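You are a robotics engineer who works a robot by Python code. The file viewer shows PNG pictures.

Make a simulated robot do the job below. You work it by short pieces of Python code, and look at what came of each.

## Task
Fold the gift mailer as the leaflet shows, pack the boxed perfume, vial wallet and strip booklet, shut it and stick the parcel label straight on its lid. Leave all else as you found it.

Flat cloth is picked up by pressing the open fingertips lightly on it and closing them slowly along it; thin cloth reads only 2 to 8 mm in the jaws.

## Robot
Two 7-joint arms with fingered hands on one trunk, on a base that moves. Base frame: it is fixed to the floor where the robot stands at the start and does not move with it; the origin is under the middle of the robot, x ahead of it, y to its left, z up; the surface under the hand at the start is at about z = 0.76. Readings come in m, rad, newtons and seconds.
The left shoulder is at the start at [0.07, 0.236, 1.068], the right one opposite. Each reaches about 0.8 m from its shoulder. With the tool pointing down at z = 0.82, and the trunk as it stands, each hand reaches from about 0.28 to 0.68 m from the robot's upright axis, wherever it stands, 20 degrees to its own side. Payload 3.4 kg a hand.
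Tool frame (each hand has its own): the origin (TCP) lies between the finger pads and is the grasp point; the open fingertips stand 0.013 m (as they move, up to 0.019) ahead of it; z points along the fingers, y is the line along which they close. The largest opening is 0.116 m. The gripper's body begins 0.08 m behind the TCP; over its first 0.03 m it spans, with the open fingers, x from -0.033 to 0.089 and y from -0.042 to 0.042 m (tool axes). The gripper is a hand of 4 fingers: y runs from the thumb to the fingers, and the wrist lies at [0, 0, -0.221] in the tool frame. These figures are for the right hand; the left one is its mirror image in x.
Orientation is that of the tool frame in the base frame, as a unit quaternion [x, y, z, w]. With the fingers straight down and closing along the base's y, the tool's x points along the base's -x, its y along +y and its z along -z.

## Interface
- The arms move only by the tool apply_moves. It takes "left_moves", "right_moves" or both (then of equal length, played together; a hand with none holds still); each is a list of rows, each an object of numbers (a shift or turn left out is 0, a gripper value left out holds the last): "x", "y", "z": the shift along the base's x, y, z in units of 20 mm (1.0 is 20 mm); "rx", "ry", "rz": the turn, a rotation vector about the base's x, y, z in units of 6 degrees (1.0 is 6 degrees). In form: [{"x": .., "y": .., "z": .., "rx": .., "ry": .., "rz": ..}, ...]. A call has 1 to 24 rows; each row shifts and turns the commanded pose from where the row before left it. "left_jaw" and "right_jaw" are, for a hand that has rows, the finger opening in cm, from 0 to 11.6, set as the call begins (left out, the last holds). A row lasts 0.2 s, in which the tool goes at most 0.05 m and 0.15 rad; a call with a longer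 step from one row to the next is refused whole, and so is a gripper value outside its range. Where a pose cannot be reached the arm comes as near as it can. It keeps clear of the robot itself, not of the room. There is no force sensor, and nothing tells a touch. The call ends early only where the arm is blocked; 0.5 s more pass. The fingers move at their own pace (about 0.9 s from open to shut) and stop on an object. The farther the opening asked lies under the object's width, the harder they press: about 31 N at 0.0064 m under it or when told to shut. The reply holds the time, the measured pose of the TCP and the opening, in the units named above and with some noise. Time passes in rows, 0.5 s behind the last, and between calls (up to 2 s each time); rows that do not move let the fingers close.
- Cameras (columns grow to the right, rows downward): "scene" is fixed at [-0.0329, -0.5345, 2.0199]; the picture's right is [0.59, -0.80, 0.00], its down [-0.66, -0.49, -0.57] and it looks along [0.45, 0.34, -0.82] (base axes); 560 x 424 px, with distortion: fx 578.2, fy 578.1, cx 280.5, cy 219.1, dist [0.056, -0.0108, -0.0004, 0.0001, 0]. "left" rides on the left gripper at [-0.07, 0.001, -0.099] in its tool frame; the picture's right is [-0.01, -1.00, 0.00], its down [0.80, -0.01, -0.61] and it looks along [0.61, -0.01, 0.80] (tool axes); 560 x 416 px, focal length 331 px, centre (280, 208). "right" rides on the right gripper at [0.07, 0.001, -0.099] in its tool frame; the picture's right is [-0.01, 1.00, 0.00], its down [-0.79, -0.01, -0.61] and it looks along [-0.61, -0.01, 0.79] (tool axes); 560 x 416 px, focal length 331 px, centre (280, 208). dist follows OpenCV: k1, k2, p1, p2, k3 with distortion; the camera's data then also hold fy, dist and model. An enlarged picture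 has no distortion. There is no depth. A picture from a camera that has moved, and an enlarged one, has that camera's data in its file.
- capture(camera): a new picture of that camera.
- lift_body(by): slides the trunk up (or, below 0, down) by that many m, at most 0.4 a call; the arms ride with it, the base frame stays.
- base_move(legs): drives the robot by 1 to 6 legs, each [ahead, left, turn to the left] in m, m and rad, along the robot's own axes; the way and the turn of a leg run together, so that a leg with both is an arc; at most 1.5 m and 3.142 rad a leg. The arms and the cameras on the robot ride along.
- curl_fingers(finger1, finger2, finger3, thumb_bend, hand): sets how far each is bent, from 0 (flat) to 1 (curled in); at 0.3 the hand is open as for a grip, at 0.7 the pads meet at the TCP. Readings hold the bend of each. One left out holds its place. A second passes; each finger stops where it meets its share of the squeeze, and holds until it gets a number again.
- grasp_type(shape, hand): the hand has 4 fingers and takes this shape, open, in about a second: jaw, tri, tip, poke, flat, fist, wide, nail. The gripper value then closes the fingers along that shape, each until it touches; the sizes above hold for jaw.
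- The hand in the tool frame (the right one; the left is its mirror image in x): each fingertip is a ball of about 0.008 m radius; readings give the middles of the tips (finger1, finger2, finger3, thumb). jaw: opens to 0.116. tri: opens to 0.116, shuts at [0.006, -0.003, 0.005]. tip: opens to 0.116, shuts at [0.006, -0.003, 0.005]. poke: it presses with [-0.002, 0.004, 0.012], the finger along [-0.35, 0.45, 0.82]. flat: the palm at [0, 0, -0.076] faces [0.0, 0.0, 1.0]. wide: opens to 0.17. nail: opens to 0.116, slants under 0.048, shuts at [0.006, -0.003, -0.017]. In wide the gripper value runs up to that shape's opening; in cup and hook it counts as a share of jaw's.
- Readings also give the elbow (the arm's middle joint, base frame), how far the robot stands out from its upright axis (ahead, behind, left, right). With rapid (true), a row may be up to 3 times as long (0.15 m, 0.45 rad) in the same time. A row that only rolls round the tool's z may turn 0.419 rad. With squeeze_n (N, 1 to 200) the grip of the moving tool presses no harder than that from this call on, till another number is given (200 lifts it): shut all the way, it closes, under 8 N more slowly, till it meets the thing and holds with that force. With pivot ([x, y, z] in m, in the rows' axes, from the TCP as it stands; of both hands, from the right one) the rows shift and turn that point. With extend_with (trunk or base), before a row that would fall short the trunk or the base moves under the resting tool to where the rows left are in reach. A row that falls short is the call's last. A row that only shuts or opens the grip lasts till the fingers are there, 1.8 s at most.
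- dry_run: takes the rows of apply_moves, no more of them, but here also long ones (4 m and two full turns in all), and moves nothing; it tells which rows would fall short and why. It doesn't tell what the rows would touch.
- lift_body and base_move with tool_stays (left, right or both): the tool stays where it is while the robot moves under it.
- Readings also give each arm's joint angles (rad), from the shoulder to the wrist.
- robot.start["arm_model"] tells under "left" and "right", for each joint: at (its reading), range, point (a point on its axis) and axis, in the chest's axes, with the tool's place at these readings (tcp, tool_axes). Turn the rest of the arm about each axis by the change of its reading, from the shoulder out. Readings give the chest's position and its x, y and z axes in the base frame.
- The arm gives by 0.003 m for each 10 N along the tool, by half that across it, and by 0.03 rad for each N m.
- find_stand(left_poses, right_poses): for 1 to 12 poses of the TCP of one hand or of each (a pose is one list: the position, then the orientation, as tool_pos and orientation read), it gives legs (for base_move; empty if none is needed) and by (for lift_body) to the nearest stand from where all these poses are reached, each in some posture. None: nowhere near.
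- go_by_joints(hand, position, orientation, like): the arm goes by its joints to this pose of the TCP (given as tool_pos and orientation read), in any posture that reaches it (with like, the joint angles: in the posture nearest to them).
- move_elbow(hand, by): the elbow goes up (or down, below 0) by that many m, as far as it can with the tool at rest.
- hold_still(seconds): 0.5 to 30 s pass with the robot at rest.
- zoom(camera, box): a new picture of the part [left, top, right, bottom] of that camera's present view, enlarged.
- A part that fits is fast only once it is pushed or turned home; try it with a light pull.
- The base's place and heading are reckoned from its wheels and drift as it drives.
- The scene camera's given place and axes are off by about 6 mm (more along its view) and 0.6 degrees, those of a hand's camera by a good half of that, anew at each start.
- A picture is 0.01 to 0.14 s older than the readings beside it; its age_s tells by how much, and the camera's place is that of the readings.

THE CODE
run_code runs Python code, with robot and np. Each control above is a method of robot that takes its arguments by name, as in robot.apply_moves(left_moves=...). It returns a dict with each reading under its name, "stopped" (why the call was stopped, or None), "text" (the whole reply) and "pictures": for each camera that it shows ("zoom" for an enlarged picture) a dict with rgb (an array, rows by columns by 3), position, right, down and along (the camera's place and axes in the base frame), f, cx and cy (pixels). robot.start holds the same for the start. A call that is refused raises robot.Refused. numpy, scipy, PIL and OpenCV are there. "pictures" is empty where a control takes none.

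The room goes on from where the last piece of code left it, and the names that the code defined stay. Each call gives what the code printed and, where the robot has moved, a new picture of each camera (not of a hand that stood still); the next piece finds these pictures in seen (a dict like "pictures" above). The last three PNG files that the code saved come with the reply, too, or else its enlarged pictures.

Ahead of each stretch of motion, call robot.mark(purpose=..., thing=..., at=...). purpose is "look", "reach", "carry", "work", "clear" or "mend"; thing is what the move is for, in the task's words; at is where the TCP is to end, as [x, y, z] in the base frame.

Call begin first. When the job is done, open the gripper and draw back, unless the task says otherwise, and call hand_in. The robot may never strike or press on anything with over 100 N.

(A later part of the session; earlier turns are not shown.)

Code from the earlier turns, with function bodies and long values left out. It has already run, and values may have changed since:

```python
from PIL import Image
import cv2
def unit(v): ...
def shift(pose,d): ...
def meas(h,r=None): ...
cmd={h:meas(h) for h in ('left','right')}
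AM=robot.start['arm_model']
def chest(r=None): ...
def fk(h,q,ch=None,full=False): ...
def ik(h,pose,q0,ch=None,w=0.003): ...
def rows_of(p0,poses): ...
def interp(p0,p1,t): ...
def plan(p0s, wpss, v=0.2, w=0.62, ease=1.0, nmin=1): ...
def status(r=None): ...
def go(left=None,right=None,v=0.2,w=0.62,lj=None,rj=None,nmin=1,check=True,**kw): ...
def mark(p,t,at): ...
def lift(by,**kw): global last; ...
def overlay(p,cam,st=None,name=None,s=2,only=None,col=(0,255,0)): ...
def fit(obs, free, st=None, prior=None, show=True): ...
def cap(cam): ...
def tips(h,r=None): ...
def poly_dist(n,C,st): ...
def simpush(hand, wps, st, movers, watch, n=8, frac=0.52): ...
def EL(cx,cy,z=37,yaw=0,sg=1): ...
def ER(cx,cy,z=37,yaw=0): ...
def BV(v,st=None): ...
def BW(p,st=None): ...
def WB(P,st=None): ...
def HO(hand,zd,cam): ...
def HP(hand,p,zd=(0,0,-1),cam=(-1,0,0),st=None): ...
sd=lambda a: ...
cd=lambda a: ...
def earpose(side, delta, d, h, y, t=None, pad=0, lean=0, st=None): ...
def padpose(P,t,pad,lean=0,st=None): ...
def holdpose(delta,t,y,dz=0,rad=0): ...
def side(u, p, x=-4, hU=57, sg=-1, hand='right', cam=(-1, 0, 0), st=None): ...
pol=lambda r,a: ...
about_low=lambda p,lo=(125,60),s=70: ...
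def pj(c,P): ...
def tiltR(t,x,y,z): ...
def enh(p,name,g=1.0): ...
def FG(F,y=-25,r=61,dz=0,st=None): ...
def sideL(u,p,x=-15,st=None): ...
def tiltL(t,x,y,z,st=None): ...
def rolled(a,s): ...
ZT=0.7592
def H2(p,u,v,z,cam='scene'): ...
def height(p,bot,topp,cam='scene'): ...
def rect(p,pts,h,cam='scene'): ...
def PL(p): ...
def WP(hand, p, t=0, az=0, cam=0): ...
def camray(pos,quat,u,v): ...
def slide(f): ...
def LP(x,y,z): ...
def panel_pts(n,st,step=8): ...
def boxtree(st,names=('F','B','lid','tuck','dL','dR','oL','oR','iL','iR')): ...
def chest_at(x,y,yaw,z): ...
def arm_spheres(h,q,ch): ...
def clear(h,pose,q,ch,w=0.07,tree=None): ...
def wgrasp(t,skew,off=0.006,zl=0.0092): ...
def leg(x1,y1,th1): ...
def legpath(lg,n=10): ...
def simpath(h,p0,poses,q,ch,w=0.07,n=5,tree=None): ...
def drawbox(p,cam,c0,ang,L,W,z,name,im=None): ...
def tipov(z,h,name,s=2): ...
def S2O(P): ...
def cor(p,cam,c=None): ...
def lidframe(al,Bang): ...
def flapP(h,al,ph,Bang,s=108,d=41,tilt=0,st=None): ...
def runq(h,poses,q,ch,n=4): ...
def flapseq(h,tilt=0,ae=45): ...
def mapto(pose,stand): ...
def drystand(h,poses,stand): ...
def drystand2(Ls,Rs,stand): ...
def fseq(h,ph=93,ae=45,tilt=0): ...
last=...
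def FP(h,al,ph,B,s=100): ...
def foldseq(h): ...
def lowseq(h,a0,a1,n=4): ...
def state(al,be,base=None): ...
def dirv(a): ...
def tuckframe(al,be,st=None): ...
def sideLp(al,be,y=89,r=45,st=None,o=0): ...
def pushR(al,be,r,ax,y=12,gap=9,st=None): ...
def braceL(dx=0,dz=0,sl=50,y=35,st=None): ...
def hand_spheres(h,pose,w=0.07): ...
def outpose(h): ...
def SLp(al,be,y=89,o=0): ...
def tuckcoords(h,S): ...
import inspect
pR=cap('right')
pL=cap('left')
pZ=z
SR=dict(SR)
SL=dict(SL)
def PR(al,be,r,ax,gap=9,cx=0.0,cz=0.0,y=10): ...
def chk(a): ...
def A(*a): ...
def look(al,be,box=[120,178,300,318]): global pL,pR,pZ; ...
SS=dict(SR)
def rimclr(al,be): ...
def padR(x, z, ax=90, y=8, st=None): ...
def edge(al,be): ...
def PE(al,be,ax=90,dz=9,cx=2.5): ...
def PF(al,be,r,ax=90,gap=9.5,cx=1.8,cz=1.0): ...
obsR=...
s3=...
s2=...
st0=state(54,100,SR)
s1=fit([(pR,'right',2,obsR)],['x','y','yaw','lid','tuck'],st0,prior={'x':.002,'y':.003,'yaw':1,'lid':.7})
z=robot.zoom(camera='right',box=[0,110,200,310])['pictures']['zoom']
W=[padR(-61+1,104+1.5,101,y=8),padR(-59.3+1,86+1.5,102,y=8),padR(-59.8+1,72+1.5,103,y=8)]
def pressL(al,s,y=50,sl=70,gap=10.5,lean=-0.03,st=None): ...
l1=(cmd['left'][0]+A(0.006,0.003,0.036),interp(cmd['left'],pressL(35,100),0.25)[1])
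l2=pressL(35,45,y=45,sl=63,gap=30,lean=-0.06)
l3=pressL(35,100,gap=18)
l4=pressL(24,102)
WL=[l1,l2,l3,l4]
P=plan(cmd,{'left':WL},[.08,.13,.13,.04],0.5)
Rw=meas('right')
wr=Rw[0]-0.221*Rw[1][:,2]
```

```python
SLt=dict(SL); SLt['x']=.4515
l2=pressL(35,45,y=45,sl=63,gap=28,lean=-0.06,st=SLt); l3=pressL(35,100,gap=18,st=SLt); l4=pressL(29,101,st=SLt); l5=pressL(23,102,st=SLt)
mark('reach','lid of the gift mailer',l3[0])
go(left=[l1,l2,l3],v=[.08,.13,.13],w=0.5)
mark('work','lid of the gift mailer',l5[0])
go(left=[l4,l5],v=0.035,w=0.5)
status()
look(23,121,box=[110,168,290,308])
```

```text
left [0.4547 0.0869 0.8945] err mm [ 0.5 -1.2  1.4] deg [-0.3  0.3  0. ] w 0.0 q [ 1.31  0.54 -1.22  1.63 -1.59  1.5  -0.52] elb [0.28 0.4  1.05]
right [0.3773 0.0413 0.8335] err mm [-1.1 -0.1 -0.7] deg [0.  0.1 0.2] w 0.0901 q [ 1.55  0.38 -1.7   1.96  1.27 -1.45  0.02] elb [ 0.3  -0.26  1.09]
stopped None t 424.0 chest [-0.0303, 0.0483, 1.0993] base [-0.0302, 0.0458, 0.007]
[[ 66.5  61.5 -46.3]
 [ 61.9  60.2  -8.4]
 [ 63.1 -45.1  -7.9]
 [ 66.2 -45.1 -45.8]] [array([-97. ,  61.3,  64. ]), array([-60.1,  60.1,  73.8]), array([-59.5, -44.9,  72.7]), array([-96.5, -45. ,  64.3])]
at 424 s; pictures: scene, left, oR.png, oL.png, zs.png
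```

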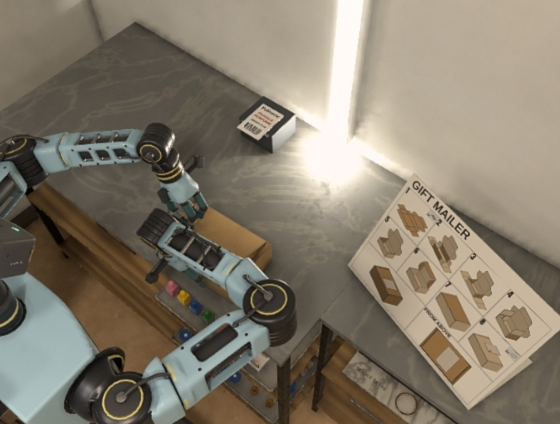

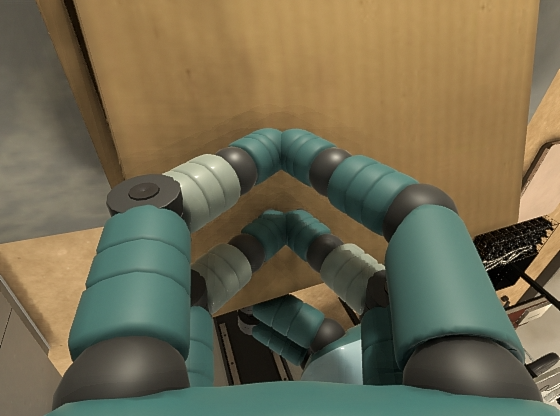

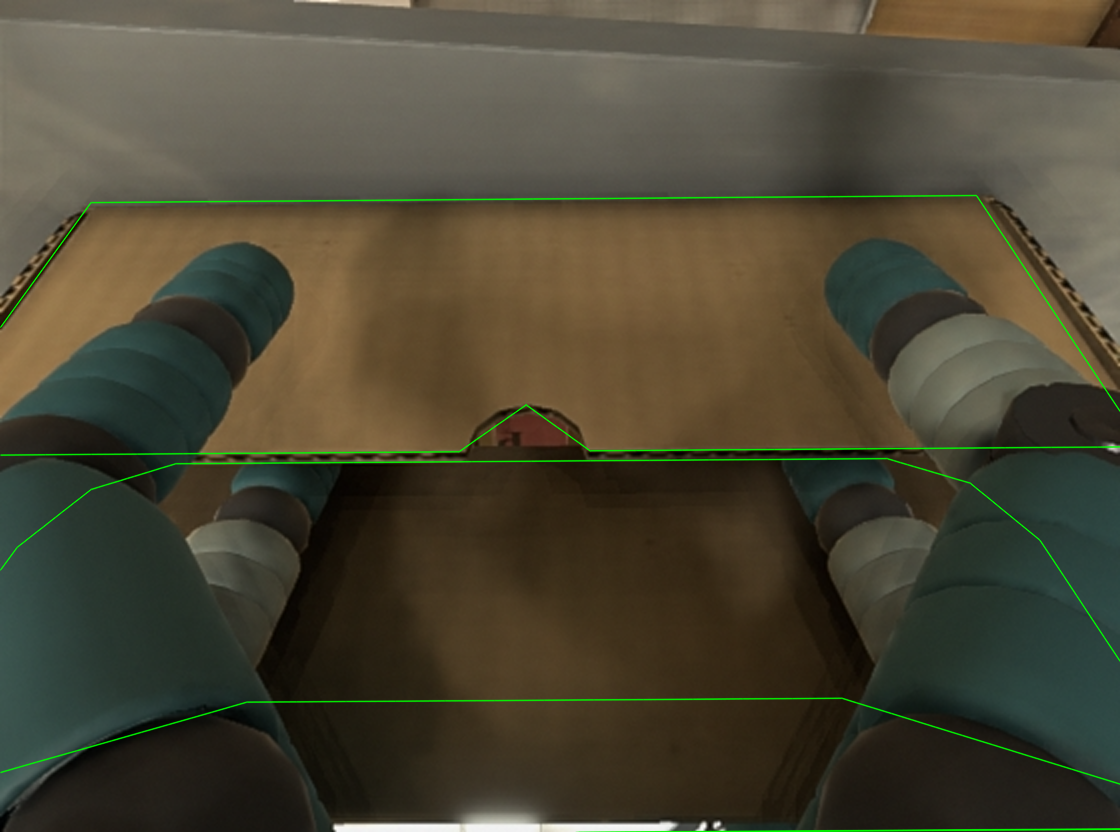

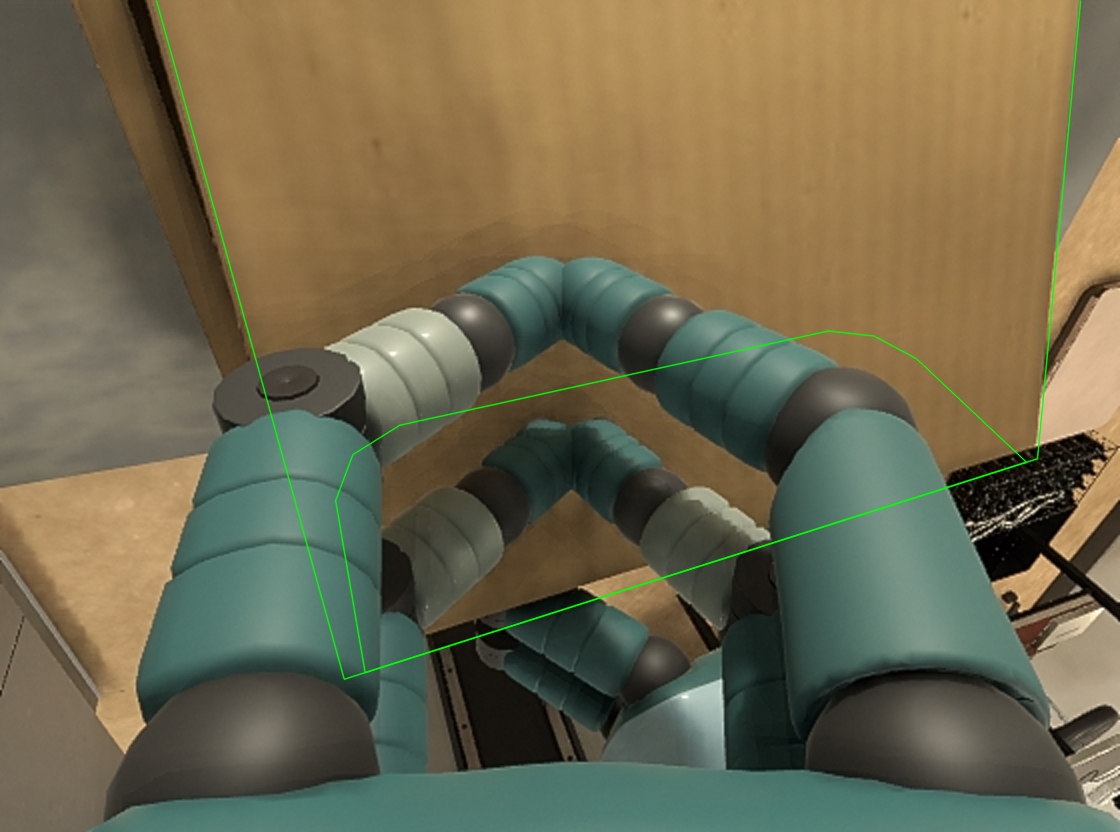

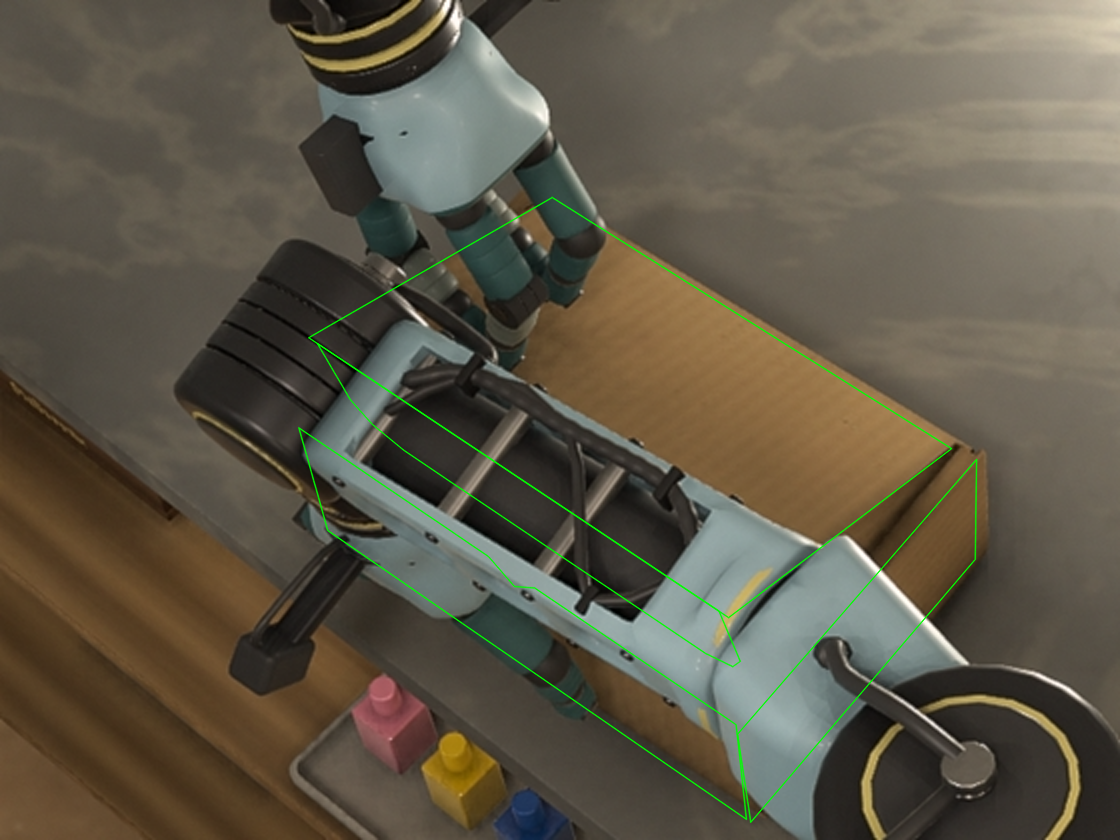

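```python
r1=padR(-61.5+1,85+1,103,y=8); r2=padR(-69+1,93+1,104,y=8); r3=padR(-90,104,104,y=8); r4=padR(-125,118,103,y=8)
mark('clear','tuck flap of the gift mailer',r3[0])
go(right=[r1,r2,r3],v=[.03,.04,.08],w=0.3)
status()
pR=cap('right'); Image.fromarray(cv2.resize(pR['rgb'],None,fx=2,fy=2,interpolation=cv2.INTER_CUBIC)).save('r.png')
```

```text
left [0.4543 0.0869 0.8942] err mm [ 0.1 -1.2  1.1] deg [-0.2  0.3  0. ] w 0.0 q [ 1.31  0.54 -1.22  1.63 -1.59  1.5  -0.52] elb [0.28 0.4  1.05]
right [0.3467 0.0412 0.8638] err mm [-0.5  0.6 -0.5] deg [ 0.1 -0.1  0.1] w 0.0907 q [ 1.6   0.39 -1.65  2.09  1.31 -1.52  0.12] elb [ 0.3  -0.26  1.11]
stopped None t 425.9 chest [-0.0304, 0.0483, 1.0993] base [-0.0302, 0.0458, 0.007]
at 426 s; pictures: scene, right, r.png
```

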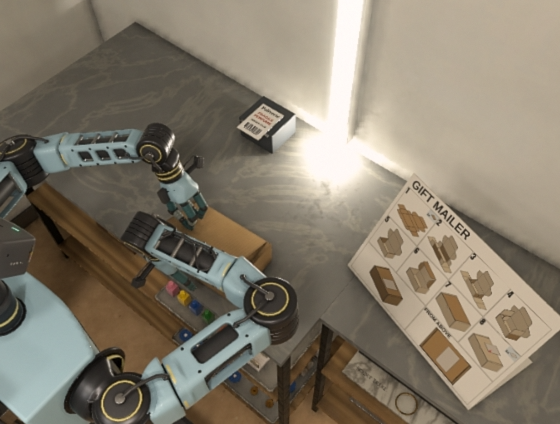

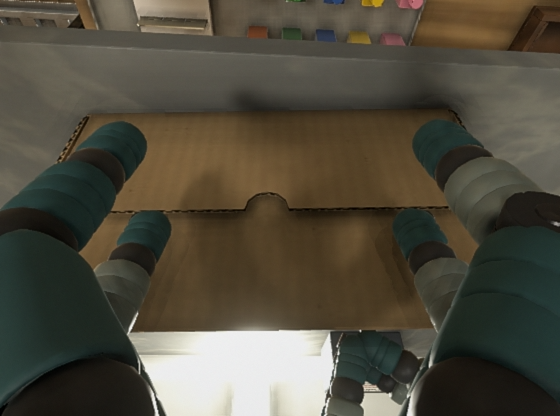

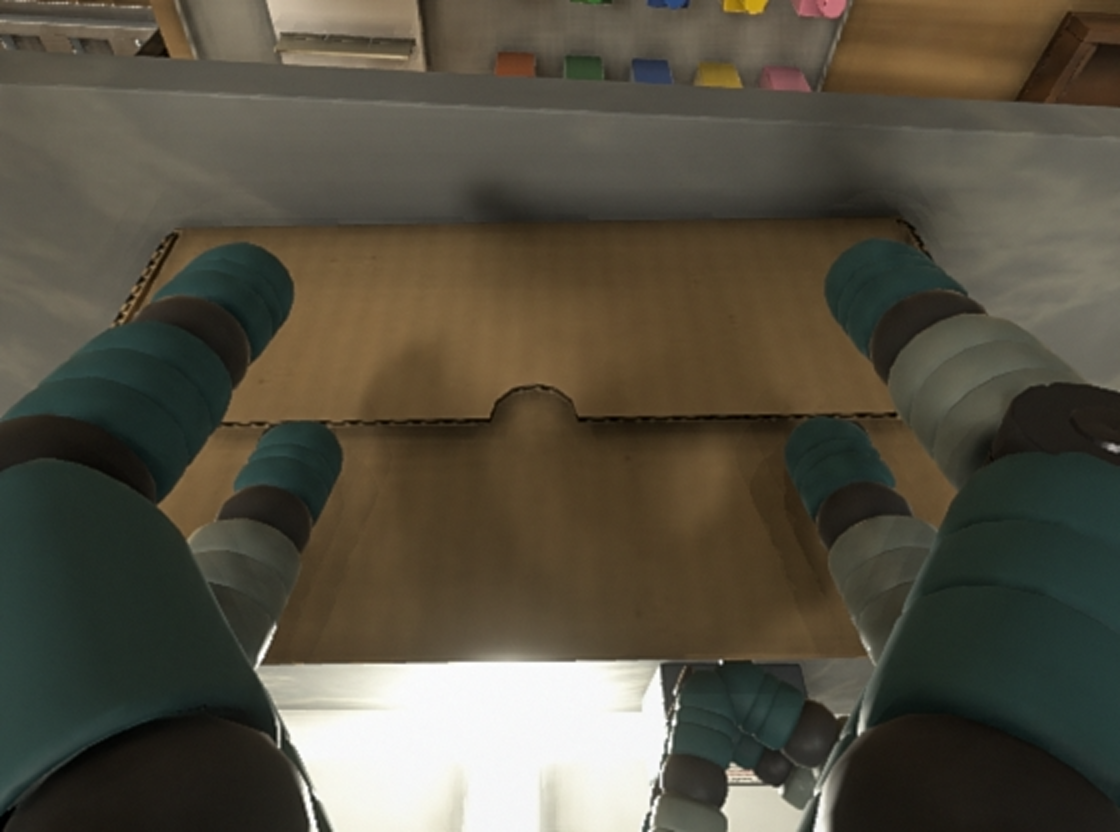

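```python
WL=[pressL(15,102.5,lean=-0.01,st=SLt),pressL(7,103,lean=0.01,st=SLt),pressL(0,103.5,gap=9,lean=0.03,st=SLt)]
mark('work','lid of the gift mailer',WL[-1][0])
go(left=WL,v=[.05,.04,.025],w=0.4)
status()
print([np.round(WB(p,SLt),1) for p in tips('left')])
SR.update(x=.459); SS.update(x=.455); SL.update(x=.456)
look(0,90,box=[130,178,290,298])
```

```text
left [0.4381 0.0873 0.8554] err mm [-2.1 -0.8  1.7] deg [-0.2  0.2 -0.3] w 0.0 q [ 1.23  0.6  -1.26  1.76 -1.7   1.4  -0.46] elb [0.26 0.42 1.02]
right [0.3467 0.041  0.8636] err mm [-0.5  0.4 -0.7] deg [ 0.1 -0.   0.1] w 0.0907 q [ 1.6   0.39 -1.65  2.09  1.31 -1.52  0.12] elb [ 0.3  -0.26  1.11]
stopped None t 427.8 chest [-0.0307, 0.0483, 1.0993] base [-0.0302, 0.0458, 0.007]
[array([ 6.9, 55.9, 89.8]), array([-31.4,  54. ,  88.6]), array([-30.9,  45.3,  92. ]), array([ 7.1, 47.8, 92.8])]
[[-15.   62.1 -57.3]
 [-25.   62.2 -20.8]
 [-24.3 -44.5 -20.1]
 [-15.2 -44.5 -57.1]] [array([-129.3,   61.9,   93.9]), array([-92.8,  62. , 103.8]), array([-92.1, -44.4, 103.1]), array([-129. ,  -44.4,   94. ])]
at 428 s; pictures: scene, left, oR.png, oL.png, zs.png
```

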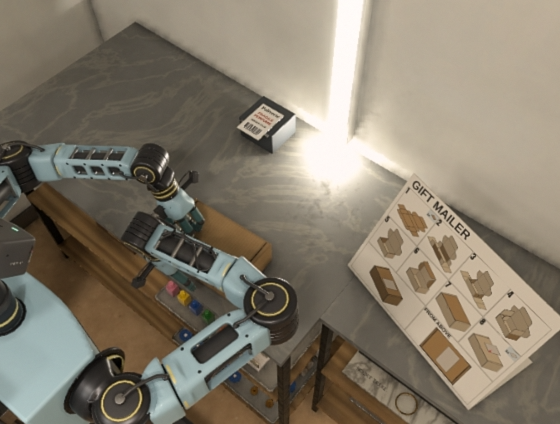

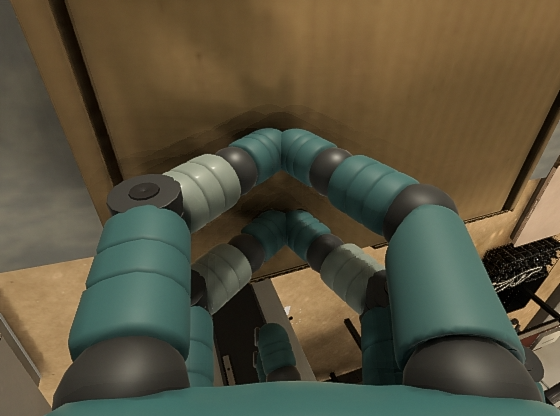

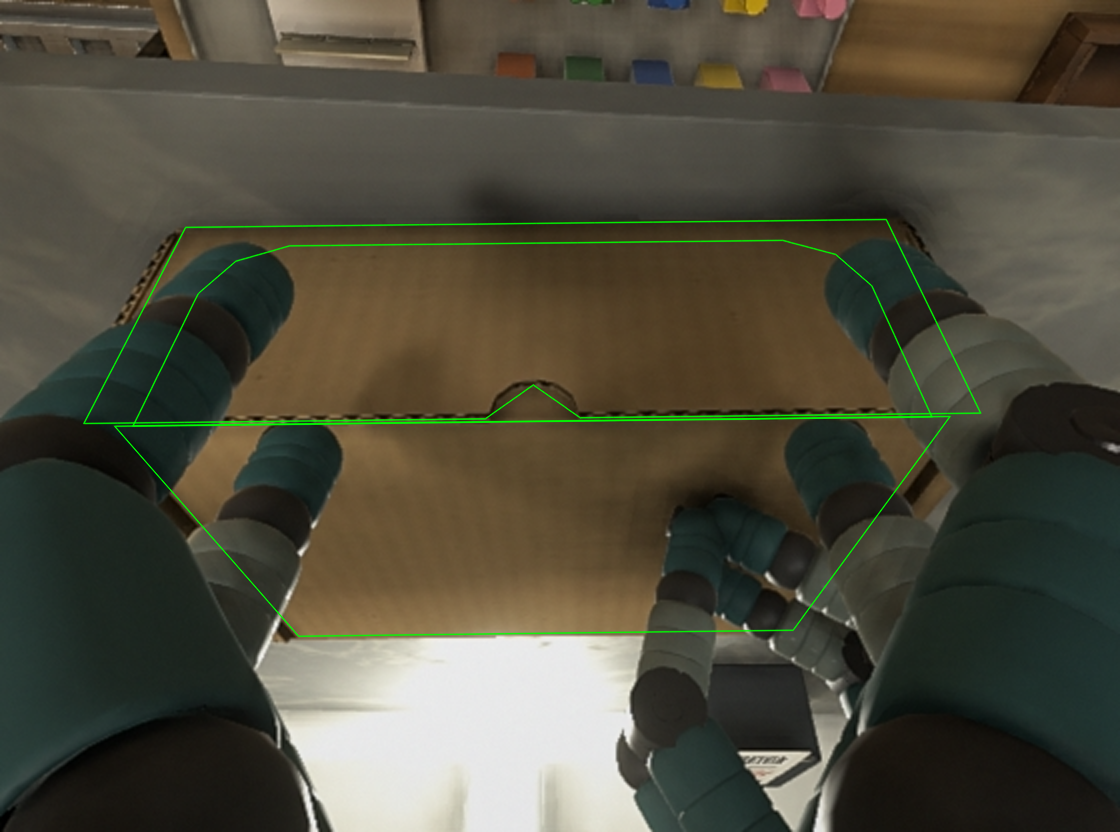

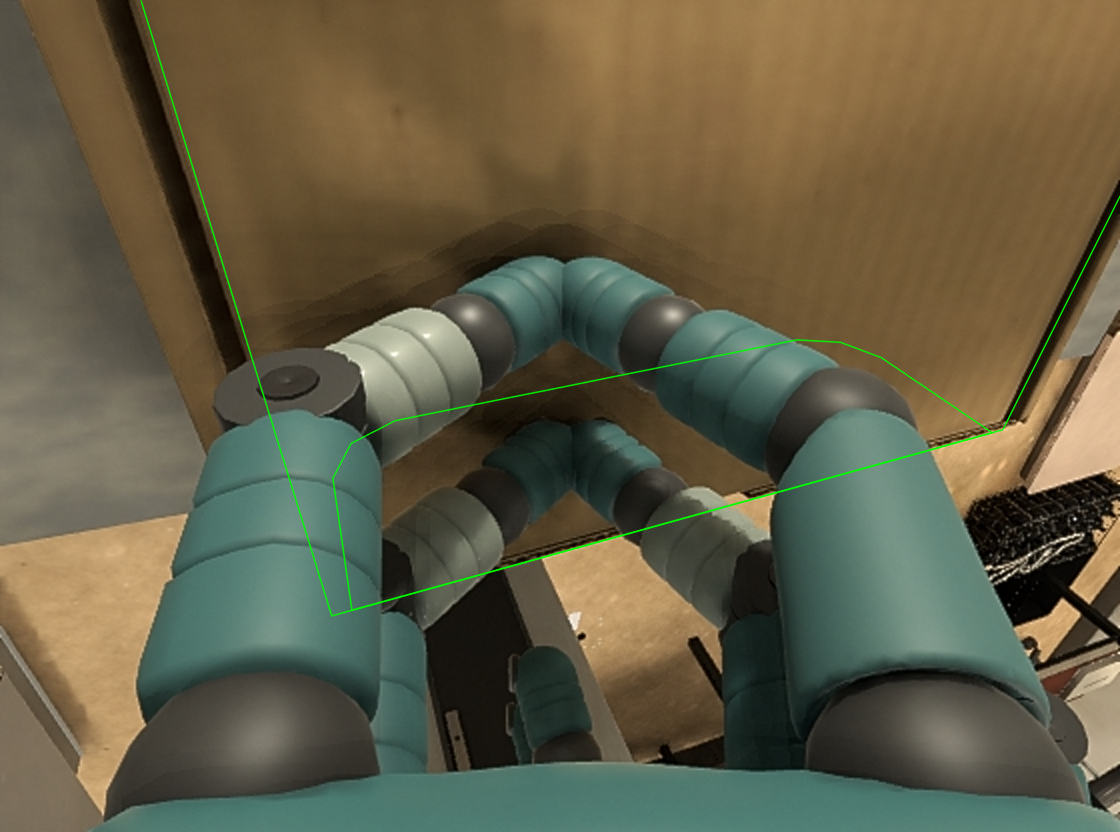

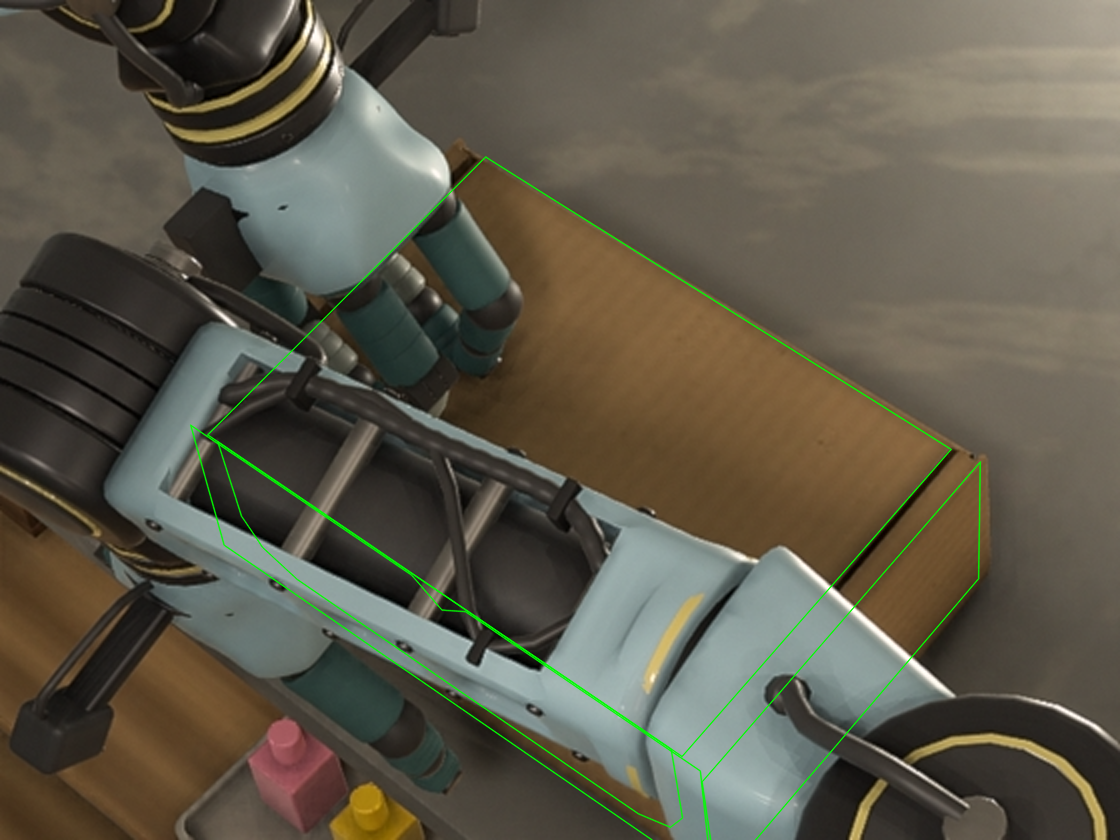

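```python
z=robot.zoom(camera='right',box=[215,170,320,250])['pictures']['zoom']; Image.fromarray(z['rgb']).save('zr.png')
pLab=robot.zoom(camera='scene',box=[228,90,308,155])['pictures']['zoom']; Image.fromarray(cv2.resize(pLab['rgb'],None,fx=2,fy=2,interpolation=cv2.INTER_CUBIC)).save('zl.png')
z=robot.zoom(camera='scene',box=[405,300,545,410])['pictures']['zoom']; Image.fromarray(cv2.resize(z['rgb'],None,fx=2,fy=2,interpolation=cv2.INTER_CUBIC)).save('zf.png')
```

```text
at 428 s; pictures: zr.png, zl.png, zf.png
```

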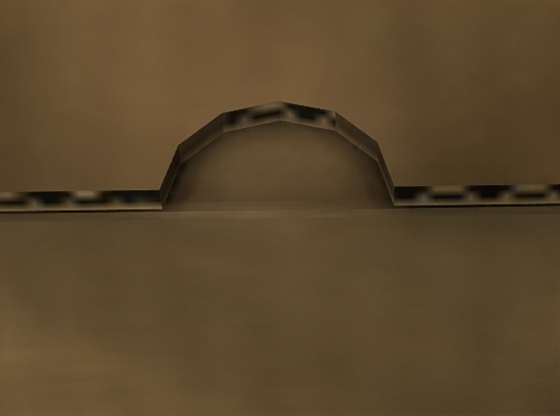

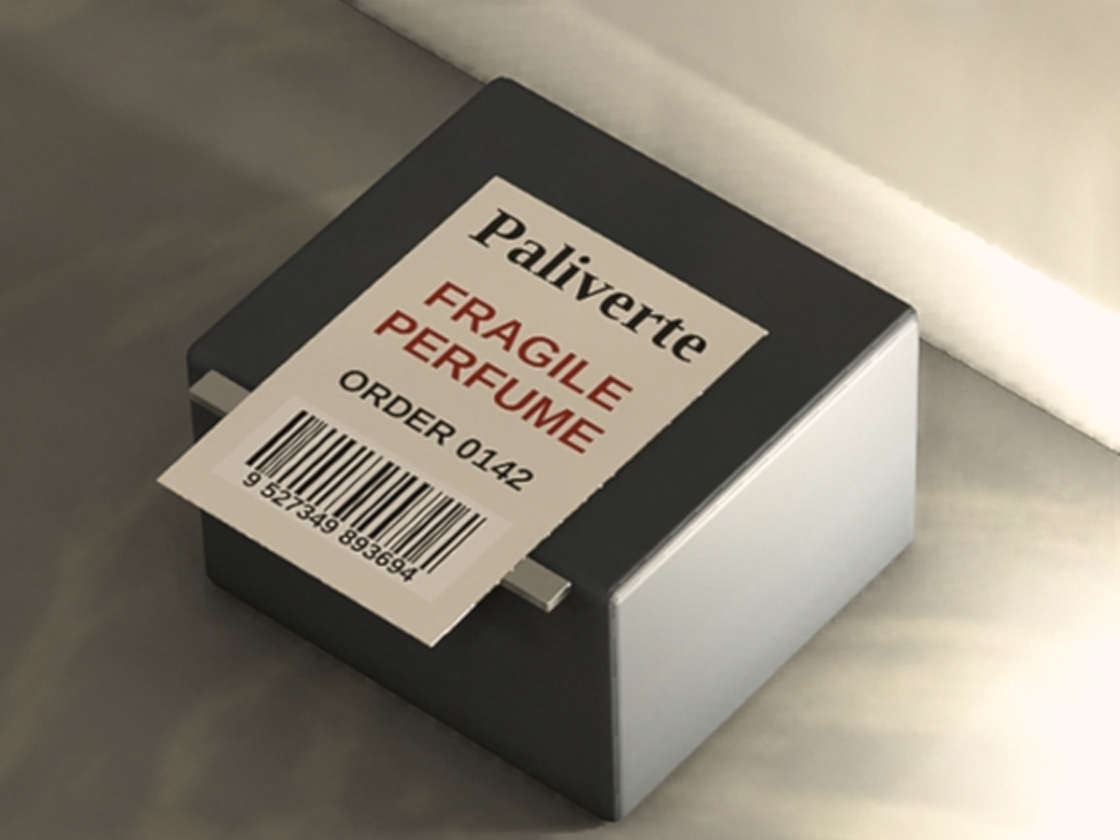

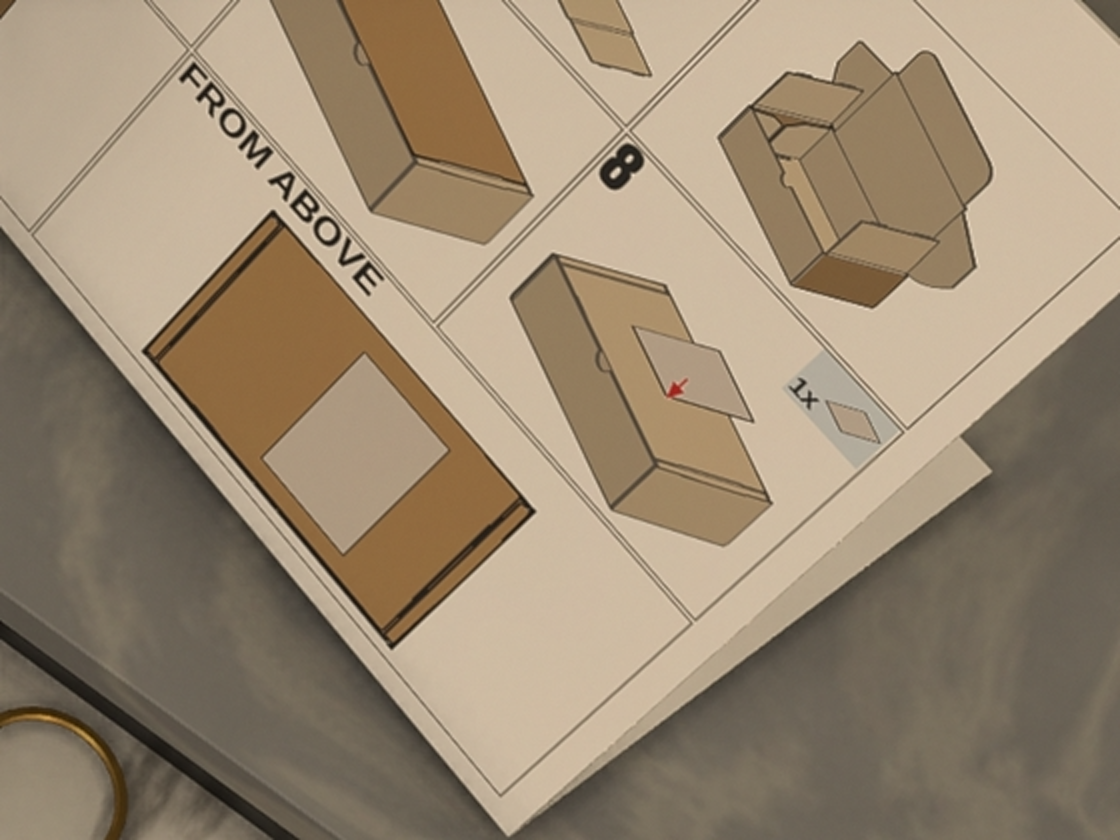

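```python
Hm=cv2.getPerspectiveTransform(np.float32([[275,211],[535,511],[391,647],[143,351]]),np.float32([[77,119],[77,-119],[-77,-119],[-77,119]]))
print(cv2.perspectiveTransform(np.float32([[[366,352],[448,451],[344,555],[262,457]]]),Hm).round(1))
for zz in (0.830,0.833):
    C4=np.array([H2(pLab,u,v,zz,'scene') for u,v in [(159,482),(432,646),(768,331),(497,177)]]); print(C4.round(4),[round(float(np.linalg.norm(C4[i]-C4[(i+1)%4])),4) for i in range(4)])
print('bar',H2(pLab,549,601,0.831,'scene'),H2(pLab,190,390,0.831,'scene'),'disp',H2(pLab,612,592,0.831,'scene'),H2(pLab,612,822,ZT,'scene'))
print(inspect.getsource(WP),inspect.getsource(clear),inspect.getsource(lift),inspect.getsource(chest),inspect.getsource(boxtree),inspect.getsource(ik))
```

```text
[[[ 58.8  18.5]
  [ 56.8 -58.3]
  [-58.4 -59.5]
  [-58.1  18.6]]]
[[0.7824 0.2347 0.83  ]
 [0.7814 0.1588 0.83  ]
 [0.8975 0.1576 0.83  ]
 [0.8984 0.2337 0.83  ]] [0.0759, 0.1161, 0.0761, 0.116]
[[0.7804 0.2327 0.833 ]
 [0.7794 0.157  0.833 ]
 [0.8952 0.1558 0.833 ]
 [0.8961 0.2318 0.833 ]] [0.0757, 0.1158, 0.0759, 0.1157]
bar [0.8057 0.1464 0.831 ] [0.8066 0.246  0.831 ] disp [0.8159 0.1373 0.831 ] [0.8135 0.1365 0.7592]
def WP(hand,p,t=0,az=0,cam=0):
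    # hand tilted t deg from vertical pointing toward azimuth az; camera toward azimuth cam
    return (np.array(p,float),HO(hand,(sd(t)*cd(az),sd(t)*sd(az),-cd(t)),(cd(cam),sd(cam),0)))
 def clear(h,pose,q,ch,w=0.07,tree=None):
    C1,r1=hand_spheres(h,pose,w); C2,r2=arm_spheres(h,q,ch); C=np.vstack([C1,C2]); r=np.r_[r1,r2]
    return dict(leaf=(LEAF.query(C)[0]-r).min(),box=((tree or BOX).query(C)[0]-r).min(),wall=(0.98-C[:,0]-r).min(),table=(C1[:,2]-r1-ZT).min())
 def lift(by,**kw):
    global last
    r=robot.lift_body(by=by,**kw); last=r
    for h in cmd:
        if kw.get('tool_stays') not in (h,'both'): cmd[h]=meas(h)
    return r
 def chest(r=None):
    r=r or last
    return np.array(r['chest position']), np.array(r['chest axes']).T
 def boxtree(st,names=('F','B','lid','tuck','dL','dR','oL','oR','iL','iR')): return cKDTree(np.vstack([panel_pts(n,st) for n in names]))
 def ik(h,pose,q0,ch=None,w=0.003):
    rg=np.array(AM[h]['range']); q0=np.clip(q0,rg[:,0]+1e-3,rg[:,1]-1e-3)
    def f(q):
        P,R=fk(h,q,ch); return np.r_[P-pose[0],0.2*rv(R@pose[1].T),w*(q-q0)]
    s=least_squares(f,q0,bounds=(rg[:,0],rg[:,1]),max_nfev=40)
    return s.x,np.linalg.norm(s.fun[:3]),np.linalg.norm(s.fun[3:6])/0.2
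at 428 s; pictures: none, as the robot has not moved
```

```python
SLt.update(x=.4535,y=.0365)
BOX=boxtree(state(0,90,SLt))
def labL(p,pitch,az): return WP('left',p,90-pitch,az,az+90)
G=labL((0.786,0.196,0.832),5,-6); PG=labL((0.735,0.201,0.836),5,-6)
def placeL(th,h=0,st=None):
    st=st or SLt; far=A(59,-20,80.8+h); p=far-111*A(cd(th),0,-sd(th)); return labL(BW(p,st),th,-4)
ch0=chest()
for dz in (-0.06,-0.10,-0.14):
    ch=(ch0[0]+A(0,0,dz),ch0[1]); print('dz',dz)
    up=(cmd['left'][0]+A(0.01,0.01,0.04),cmd['left'][1])
    mid=interp(cmd['left'],PG,0.5); mid=(A(0.58,0.2,0.9),mid[1])
    q=simpath('left',up,[mid,PG,G,shift(G,(-0.04,0.005,0.05)),shift(placeL(25),(0.08,0.1,0.06)),placeL(25),shift(placeL(25),(-0.05,0,0.01))],np.array(last['left_joint angles']),ch,0.03)
print(np.round(AM['left']['range'],2))
```

```text
dz -0.06
[0.58 0.2  0.9 ] err 0.000 [ 1.1   0.94 -1.01  1.81 -1.92  0.85 -0.14] {'leaf': 0.386, 'box': 0.027, 'wall': 0.369, 'table': 0.108} [0.2  0.49 0.97]
[0.735 0.201 0.836] err 0.001 [ 0.61 -0.27  0.18  1.13 -2.86  0.28 -0.6 ] {'leaf': 0.422, 'box': 0.013, 'wall': 0.228, 'table': 0.023} [0.21 0.22 0.84]
[0.786 0.196 0.832] err 0.000 [ 0.91 -0.14  0.06  0.61 -2.72  0.04 -0.56] {'leaf': 0.417, 'box': 0.011, 'wall': 0.177, 'table': 0.019} [0.27 0.25 0.89]
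[0.746 0.201 0.882] err 0.003 [ 0.73 -0.4   0.4   1.16 -2.86  0.39 -0.83] {'leaf': 0.421, 'box': 0.018, 'wall': 0.185, 'table': 0.029} [0.23 0.19 0.87]
[0.492 0.115 0.948] err 0.075 [ 1.45  0.67 -1.46  2.26 -2.75  1.55  1.46] {'leaf': 0.39, 'box': 0.029, 'wall': 0.266, 'table': 0.085} [0.27 0.43 1.02]
[0.412 0.015 0.888] err 0.000 [ 1.44  0.23 -1.69  2.19 -2.86  1.85  1.76] {'leaf': 0.34, 'box': 0.015, 'wall': 0.48, 'table': 0.092} [0.3  0.32 1.  ]
[0.362 0.015 0.898] err 0.000 [ 1.51  0.14 -1.72  2.3  -2.76  2.01  1.89] {'leaf': 0.348, 'box': 0.019, 'wall': 0.554, 'table': 0.094} [0.31 0.3  1.02]
dz -0.1
[0.58 0.2  0.9 ] err 0.000 [ 1.18  0.93 -0.99  1.8  -1.87  0.94 -0.14] {'leaf': 0.386, 'box': 0.027, 'wall': 0.369, 'table': 0.108} [0.21 0.49 0.94]
[0.735 0.201 0.836] err 0.005 [ 0.67 -0.4   0.36  1.22 -2.86  0.4  -0.8 ] {'leaf': 0.422, 'box': 0.012, 'wall': 0.228, 'table': 0.023} [0.22 0.19 0.82]
[0.786 0.196 0.832] err 0.002 [ 0.92 -0.3   0.41  0.78 -2.78  0.22 -0.86] {'leaf': 0.417, 'box': 0.01, 'wall': 0.177, 'table': 0.019} [0.26 0.21 0.86]
[0.746 0.201 0.882] err 0.014 [ 0.77 -0.4   0.4   1.21 -2.86  0.47 -0.82] {'leaf': 0.421, 'box': 0.012, 'wall': 0.185, 'table': 0.029} [0.23 0.19 0.83]
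[0.492 0.115 0.948] err 0.039 [ 2.27  0.56 -2.06  2.25 -2.36  1.24  1.86] {'leaf': 0.39, 'box': 0.025, 'wall': 0.266, 'table': 0.085} [0.23 0.41 1.15]
[0.412 0.015 0.888] err 0.000 [ 2.12  0.1  -1.95  2.21 -2.33  1.56  2.18] {'leaf': 0.34, 'box': 0.015, 'wall': 0.48, 'table': 0.092} [0.27 0.29 1.13]
[0.362 0.015 0.898] err 0.000 [ 2.15  0.05 -1.85  2.32 -2.23  1.69  2.26] {'leaf': 0.348, 'box': 0.019, 'wall': 0.554, 'table': 0.094} [0.27 0.27 1.14]
dz -0.14
[0.58 0.2  0.9 ] err 0.000 [ 1.26  0.91 -0.96  1.78 -1.82  1.03 -0.14] {'leaf': 0.386, 'box': 0.027, 'wall': 0.369, 'table': 0.108} [0.22 0.49 0.92]
[0.735 0.201 0.836] err 0.014 [ 0.71 -0.4   0.36  1.28 -2.86  0.48 -0.79] {'leaf': 0.422, 'box': 0.016, 'wall': 0.228, 'table': 0.023} [0.22 0.19 0.78]
[0.786 0.196 0.832] err 0.013 [ 0.99 -0.4   0.61  0.87 -2.86  0.32 -0.99] {'leaf': 0.419, 'box': 0.008, 'wall': 0.177, 'table': 0.019} [0.26 0.19 0.84]
[0.746 0.201 0.882] err 0.024 [ 0.82 -0.4   0.4   1.25 -2.86  0.54 -0.81] {'leaf': 0.423, 'box': 0.009, 'wall': 0.185, 'table': 0.029} [0.24 0.19 0.8 ]
[0.492 0.115 0.948] err 0.012 [ 2.31  0.6  -1.97  2.21 -2.24  1.24  1.75] {'leaf': 0.39, 'box': 0.041, 'wall': 0.266, 'table': 0.085} [0.22 0.42 1.11]
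[0.412 0.015 0.888] err 0.000 [ 2.21  0.15 -1.88  2.21 -2.22  1.53  2.11] {'leaf': 0.34, 'box': 0.015, 'wall': 0.48, 'table': 0.092} [0.26 0.3  1.12]
[0.362 0.015 0.898] err 0.000 [ 2.25  0.11 -1.77  2.31 -2.11  1.64  2.18] {'leaf': 0.348, 'box': 0.019, 'wall': 0.554, 'table': 0.094} [0.25 0.29 1.13]
[[-1.15  2.97]
 [-0.4   2.57]
 [-2.57  2.57]
 [ 0.03  2.51]
 [-2.86  2.86]
 [-2.01  2.01]
 [-3.    3.  ]]
at 428 s; pictures: none, as the robot has not moved
```

```python
dz=-0.06; ch=(ch0[0]+A(0,0,dz),ch0[1])
G=labL((0.786,0.196,0.832),5,-8); PG=labL((0.730,0.204,0.838),5,-8)
def placeL(th,h=0,st=None,az=-6):
    st=st or SLt; far=A(59,-20,80.8+h); p=far-111*A(cd(th),0,-sd(th)); return labL(BW(p,st),th,az)
UP=(A(0.46,0.13,0.93),cmd['left'][1])
qU=simpath('left',cmd['left'],[UP],np.array(last['left_joint angles']),ch,0.0)
qP,e,er=ik('left',PG,A(1.15,0.5,-1.2,1.1,-0.6,-0.5,-1.0),ch); print('qP',qP.round(2),e,er,fk('left',qP,ch,True)[2][3].round(2))
for t in np.linspace(0,1,11):
    qq=qU+(qP-qU)*t; P_,R_=fk('left',qq,ch); print(round(t,1),P_.round(3),{k:round(float(v),3) for k,v in clear('left',(P_,R_),qq,ch,0.03).items()})
q=simpath('left',PG,[G,shift(G,(-0.04,0.005,0.05)),shift(placeL(20),(0.08,0.08,0.05)),placeL(25),shift(placeL(25),(-0.025,0,0.008)),shift(placeL(25),(-0.02,0.15,0.05))],qP,ch,0.03)
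RW=WP('right',(0.47,-0.135,0.93),10,90,-90)
RP=HP('right',(45,-20,95),(0,0,-1),(0,-1,0),SR)
q=simpath('right',cmd['right'],[(A(0.35,-0.03,0.9),interp(cmd['right'],RW,.3)[1]),RW,RP,HP('right',(-45,-20,95),(0,0,-1),(0,-1,0),SR)],np.array(last['right_joint angles']),ch,0.03)
```

```text
[0.46 0.13 0.93] err 0.000 [ 1.45  0.62 -1.11  1.65 -1.49  1.65 -0.52] {'leaf': 0.38, 'box': 0.014, 'wall': 0.433, 'table': 0.094} [0.27 0.42 1.02]
qP [ 1.12  0.51 -1.42  1.17 -0.54 -0.53 -1.28] 1.8996334912325563e-05 0.00021832043555763088 [0.26 0.39 0.93]
0.0 [0.46 0.13 0.93] {'leaf': 0.412, 'box': 0.067, 'wall': 0.433, 'table': 0.15}
0.1 [0.472 0.088 0.926] {'leaf': 0.373, 'box': 0.061, 'wall': 0.42, 'table': 0.141}
0.2 [0.49  0.053 0.928] {'leaf': 0.342, 'box': 0.06, 'wall': 0.404, 'table': 0.14}
0.3 [0.514 0.028 0.933] {'leaf': 0.318, 'box': 0.064, 'wall': 0.387, 'table': 0.144}
0.4 [0.546 0.015 0.939] {'leaf': 0.302, 'box': 0.061, 'wall': 0.367, 'table': 0.141}
0.5 [0.582 0.015 0.942] {'leaf': 0.292, 'box': 0.059, 'wall': 0.347, 'table': 0.136}
0.6 [0.622 0.029 0.937] {'leaf': 0.286, 'box': 0.07, 'wall': 0.328, 'table': 0.127}
0.7 [0.661 0.057 0.925] {'leaf': 0.299, 'box': 0.061, 'wall': 0.292, 'table': 0.111}
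0.8 [0.695 0.097 0.903] {'leaf': 0.33, 'box': 0.043, 'wall': 0.261, 'table': 0.088}
0.9 [0.719 0.147 0.874] {'leaf': 0.376, 'box': 0.03, 'wall': 0.24, 'table': 0.059}
1.0 [0.73  0.204 0.838] {'leaf': 0.426, 'box': 0.024, 'wall': 0.232, 'table': 0.025}
[0.786 0.196 0.832] err 0.000 [ 1.16  0.21 -1.36  0.61 -0.89 -0.3  -0.97] {'leaf': 0.424, 'box': 0.02, 'wall': 0.176, 'table': 0.019} [0.29 0.31 0.94]
[0.746 0.201 0.882] err 0.000 [ 1.25  0.51 -1.5   1.16 -0.37 -0.53 -1.36] {'leaf': 0.426, 'box': 0.025, 'wall': 0.184, 'table': 0.029} [0.28 0.39 0.96]
[0.489 0.095 0.929] err 0.000 [ 1.38  0.62 -1.52  2.26  0.19 -1.54 -1.63] {'leaf': 0.371, 'box': 0.027, 'wall': 0.267, 'table': 0.08} [0.27 0.42 1.  ]
[0.412 0.015 0.888] err 0.000 [ 1.3   0.27 -1.6   2.22  0.16 -1.84 -1.53] {'leaf': 0.341, 'box': 0.015, 'wall': 0.484, 'table': 0.092} [0.3  0.33 0.97]
[0.387 0.015 0.896] err 0.000 [ 1.3   0.23 -1.6   2.28  0.17 -1.94 -1.52] {'leaf': 0.345, 'box': 0.017, 'wall': 0.548, 'table': 0.093} [0.3  0.32 0.96]
[0.392 0.165 0.938] err 0.056 [ 1.26  0.7  -1.28  2.51  0.4  -1.86 -1.74] {'leaf': 0.382, 'box': 0.034, 'wall': 0.563, 'table': 0.108} [0.25 0.44 0.98]
[ 0.35 -0.03  0.9 ] err 0.000 [ 1.7   0.73 -1.43  2.21  1.59 -1.59 -0.57] {'leaf': 0.348, 'box': 0.026, 'wall': 0.589, 'table': 0.095} [ 0.26 -0.35  1.07]
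[ 0.47  -0.135  0.93 ] err 0.000 [ 1.65  0.8  -1.35  1.59  1.75 -1.72 -2.31] {'leaf': 0.215, 'box': 0.049, 'wall': 0.452, 'table': 0.13} [ 0.25 -0.36  1.06]
[0.505 0.017 0.855] err 0.000 [ 1.61  0.21 -1.51  1.18  1.58 -1.65 -2.19] {'leaf': 0.22, 'box': 0.003, 'wall': 0.417, 'table': 0.083} [ 0.31 -0.22  1.05]
[0.415 0.014 0.855] err 0.000 [ 1.6   0.4  -1.49  1.67  1.61 -1.66 -1.89] {'leaf': 0.278, 'box': 0.003, 'wall': 0.435, 'table': 0.083} [ 0.3  -0.27  1.05]
at 428 s; pictures: none, as the robot has not moved
```

```python
u0=shift(cmd['left'],(0.002,0.004,0.025))
UP=WP('left',(0.60,0.19,0.97),52,-48,42)
u1=(A(0.48,0.125,0.925),interp(cmd['left'],UP,0.25)[1])
RW=WP('right',(0.47,-0.135,0.99),10,90,-90)
ra=(cmd['right'][0]+A(-0.003,-0.008,0.012),interp(cmd['right'],RW,.05)[1]); rb=(A(0.36,-0.03,0.92),interp(cmd['right'],RW,.35)[1])
qU=simpath('left',cmd['left'],[u0,u1,UP],np.array(last['left_joint angles']),ch0,0.0)
simpath('right',cmd['right'],[ra,rb,RW],np.array(last['right_joint angles']),ch0,0.03)
mark('clear','lid of the gift mailer',UP[0])
go(left=[u0,u1,UP],right=[ra,rb,RW],v=[.06,.18,.2],w=0.7,lj=0,rj=0)
status()
pZ=robot.zoom(camera='scene',box=[150,185,290,290])['pictures']['zoom']
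overlay(pZ,'scene',state(0,90,SS),'zs.png',only=['lid','F','oR'])
Image.fromarray(cv2.resize(pZ['rgb'],None,fx=2,fy=2,interpolation=cv2.INTER_CUBIC)).save('z2.png')
```

```text
[0.442 0.092 0.879] err 0.000 [ 1.26  0.6  -1.24  1.75 -1.67  1.44 -0.46] {'leaf': 0.372, 'box': 0.004, 'wall': 0.451, 'table': 0.083} [0.27 0.42 1.04]
[0.48  0.125 0.925] err 0.000 [ 1.27  0.72 -1.13  1.74 -1.61  1.37 -0.43] {'leaf': 0.385, 'box': 0.033, 'wall': 0.426, 'table': 0.112} [0.25 0.45 1.05]
[0.6  0.19 0.97] err 0.000 [ 1.16  0.82 -0.98  1.57 -1.65  0.96 -0.26] {'leaf': 0.421, 'box': 0.075, 'wall': 0.352, 'table': 0.157} [0.23 0.47 1.03]
[0.344 0.033 0.876] err 0.000 [ 1.61  0.44 -1.63  2.12  1.34 -1.52  0.02] {'leaf': 0.372, 'box': 0.023, 'wall': 0.605, 'table': 0.09} [ 0.3  -0.28  1.11]
[ 0.36 -0.03  0.92] err 0.000 [ 1.67  0.75 -1.54  2.2   1.51 -1.48 -0.67] {'leaf': 0.35, 'box': 0.039, 'wall': 0.576, 'table': 0.108} [ 0.26 -0.35  1.12]
[ 0.47  -0.135  0.99 ] err 0.000 [ 1.69  0.81 -1.41  1.59  1.78 -1.7  -2.31] {'leaf': 0.245, 'box': 0.076, 'wall': 0.452, 'table': 0.158} [ 0.25 -0.36  1.13]
left [0.5992 0.1869 0.9709] err mm [-0.8 -3.1  0.9] deg [-0.2  0.1 -0.2] w 0.0 q [ 1.16  0.83 -0.96  1.59 -1.65  0.97 -0.24] elb [0.23 0.47 1.03]
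right [ 0.4676 -0.1344  0.9907] err mm [-2.4  0.6  0.7] deg [0.1 0.4 0.1] w 0.0001 q [ 1.72  0.82 -1.42  1.61  1.81 -1.69 -2.3 ] elb [ 0.24 -0.37  1.13]
stopped None t 431.2 chest [-0.0294, 0.0466, 1.0973] base [-0.0302, 0.0458, 0.007]
at 431 s; pictures: scene, right, left, zs.png, z2.png
```

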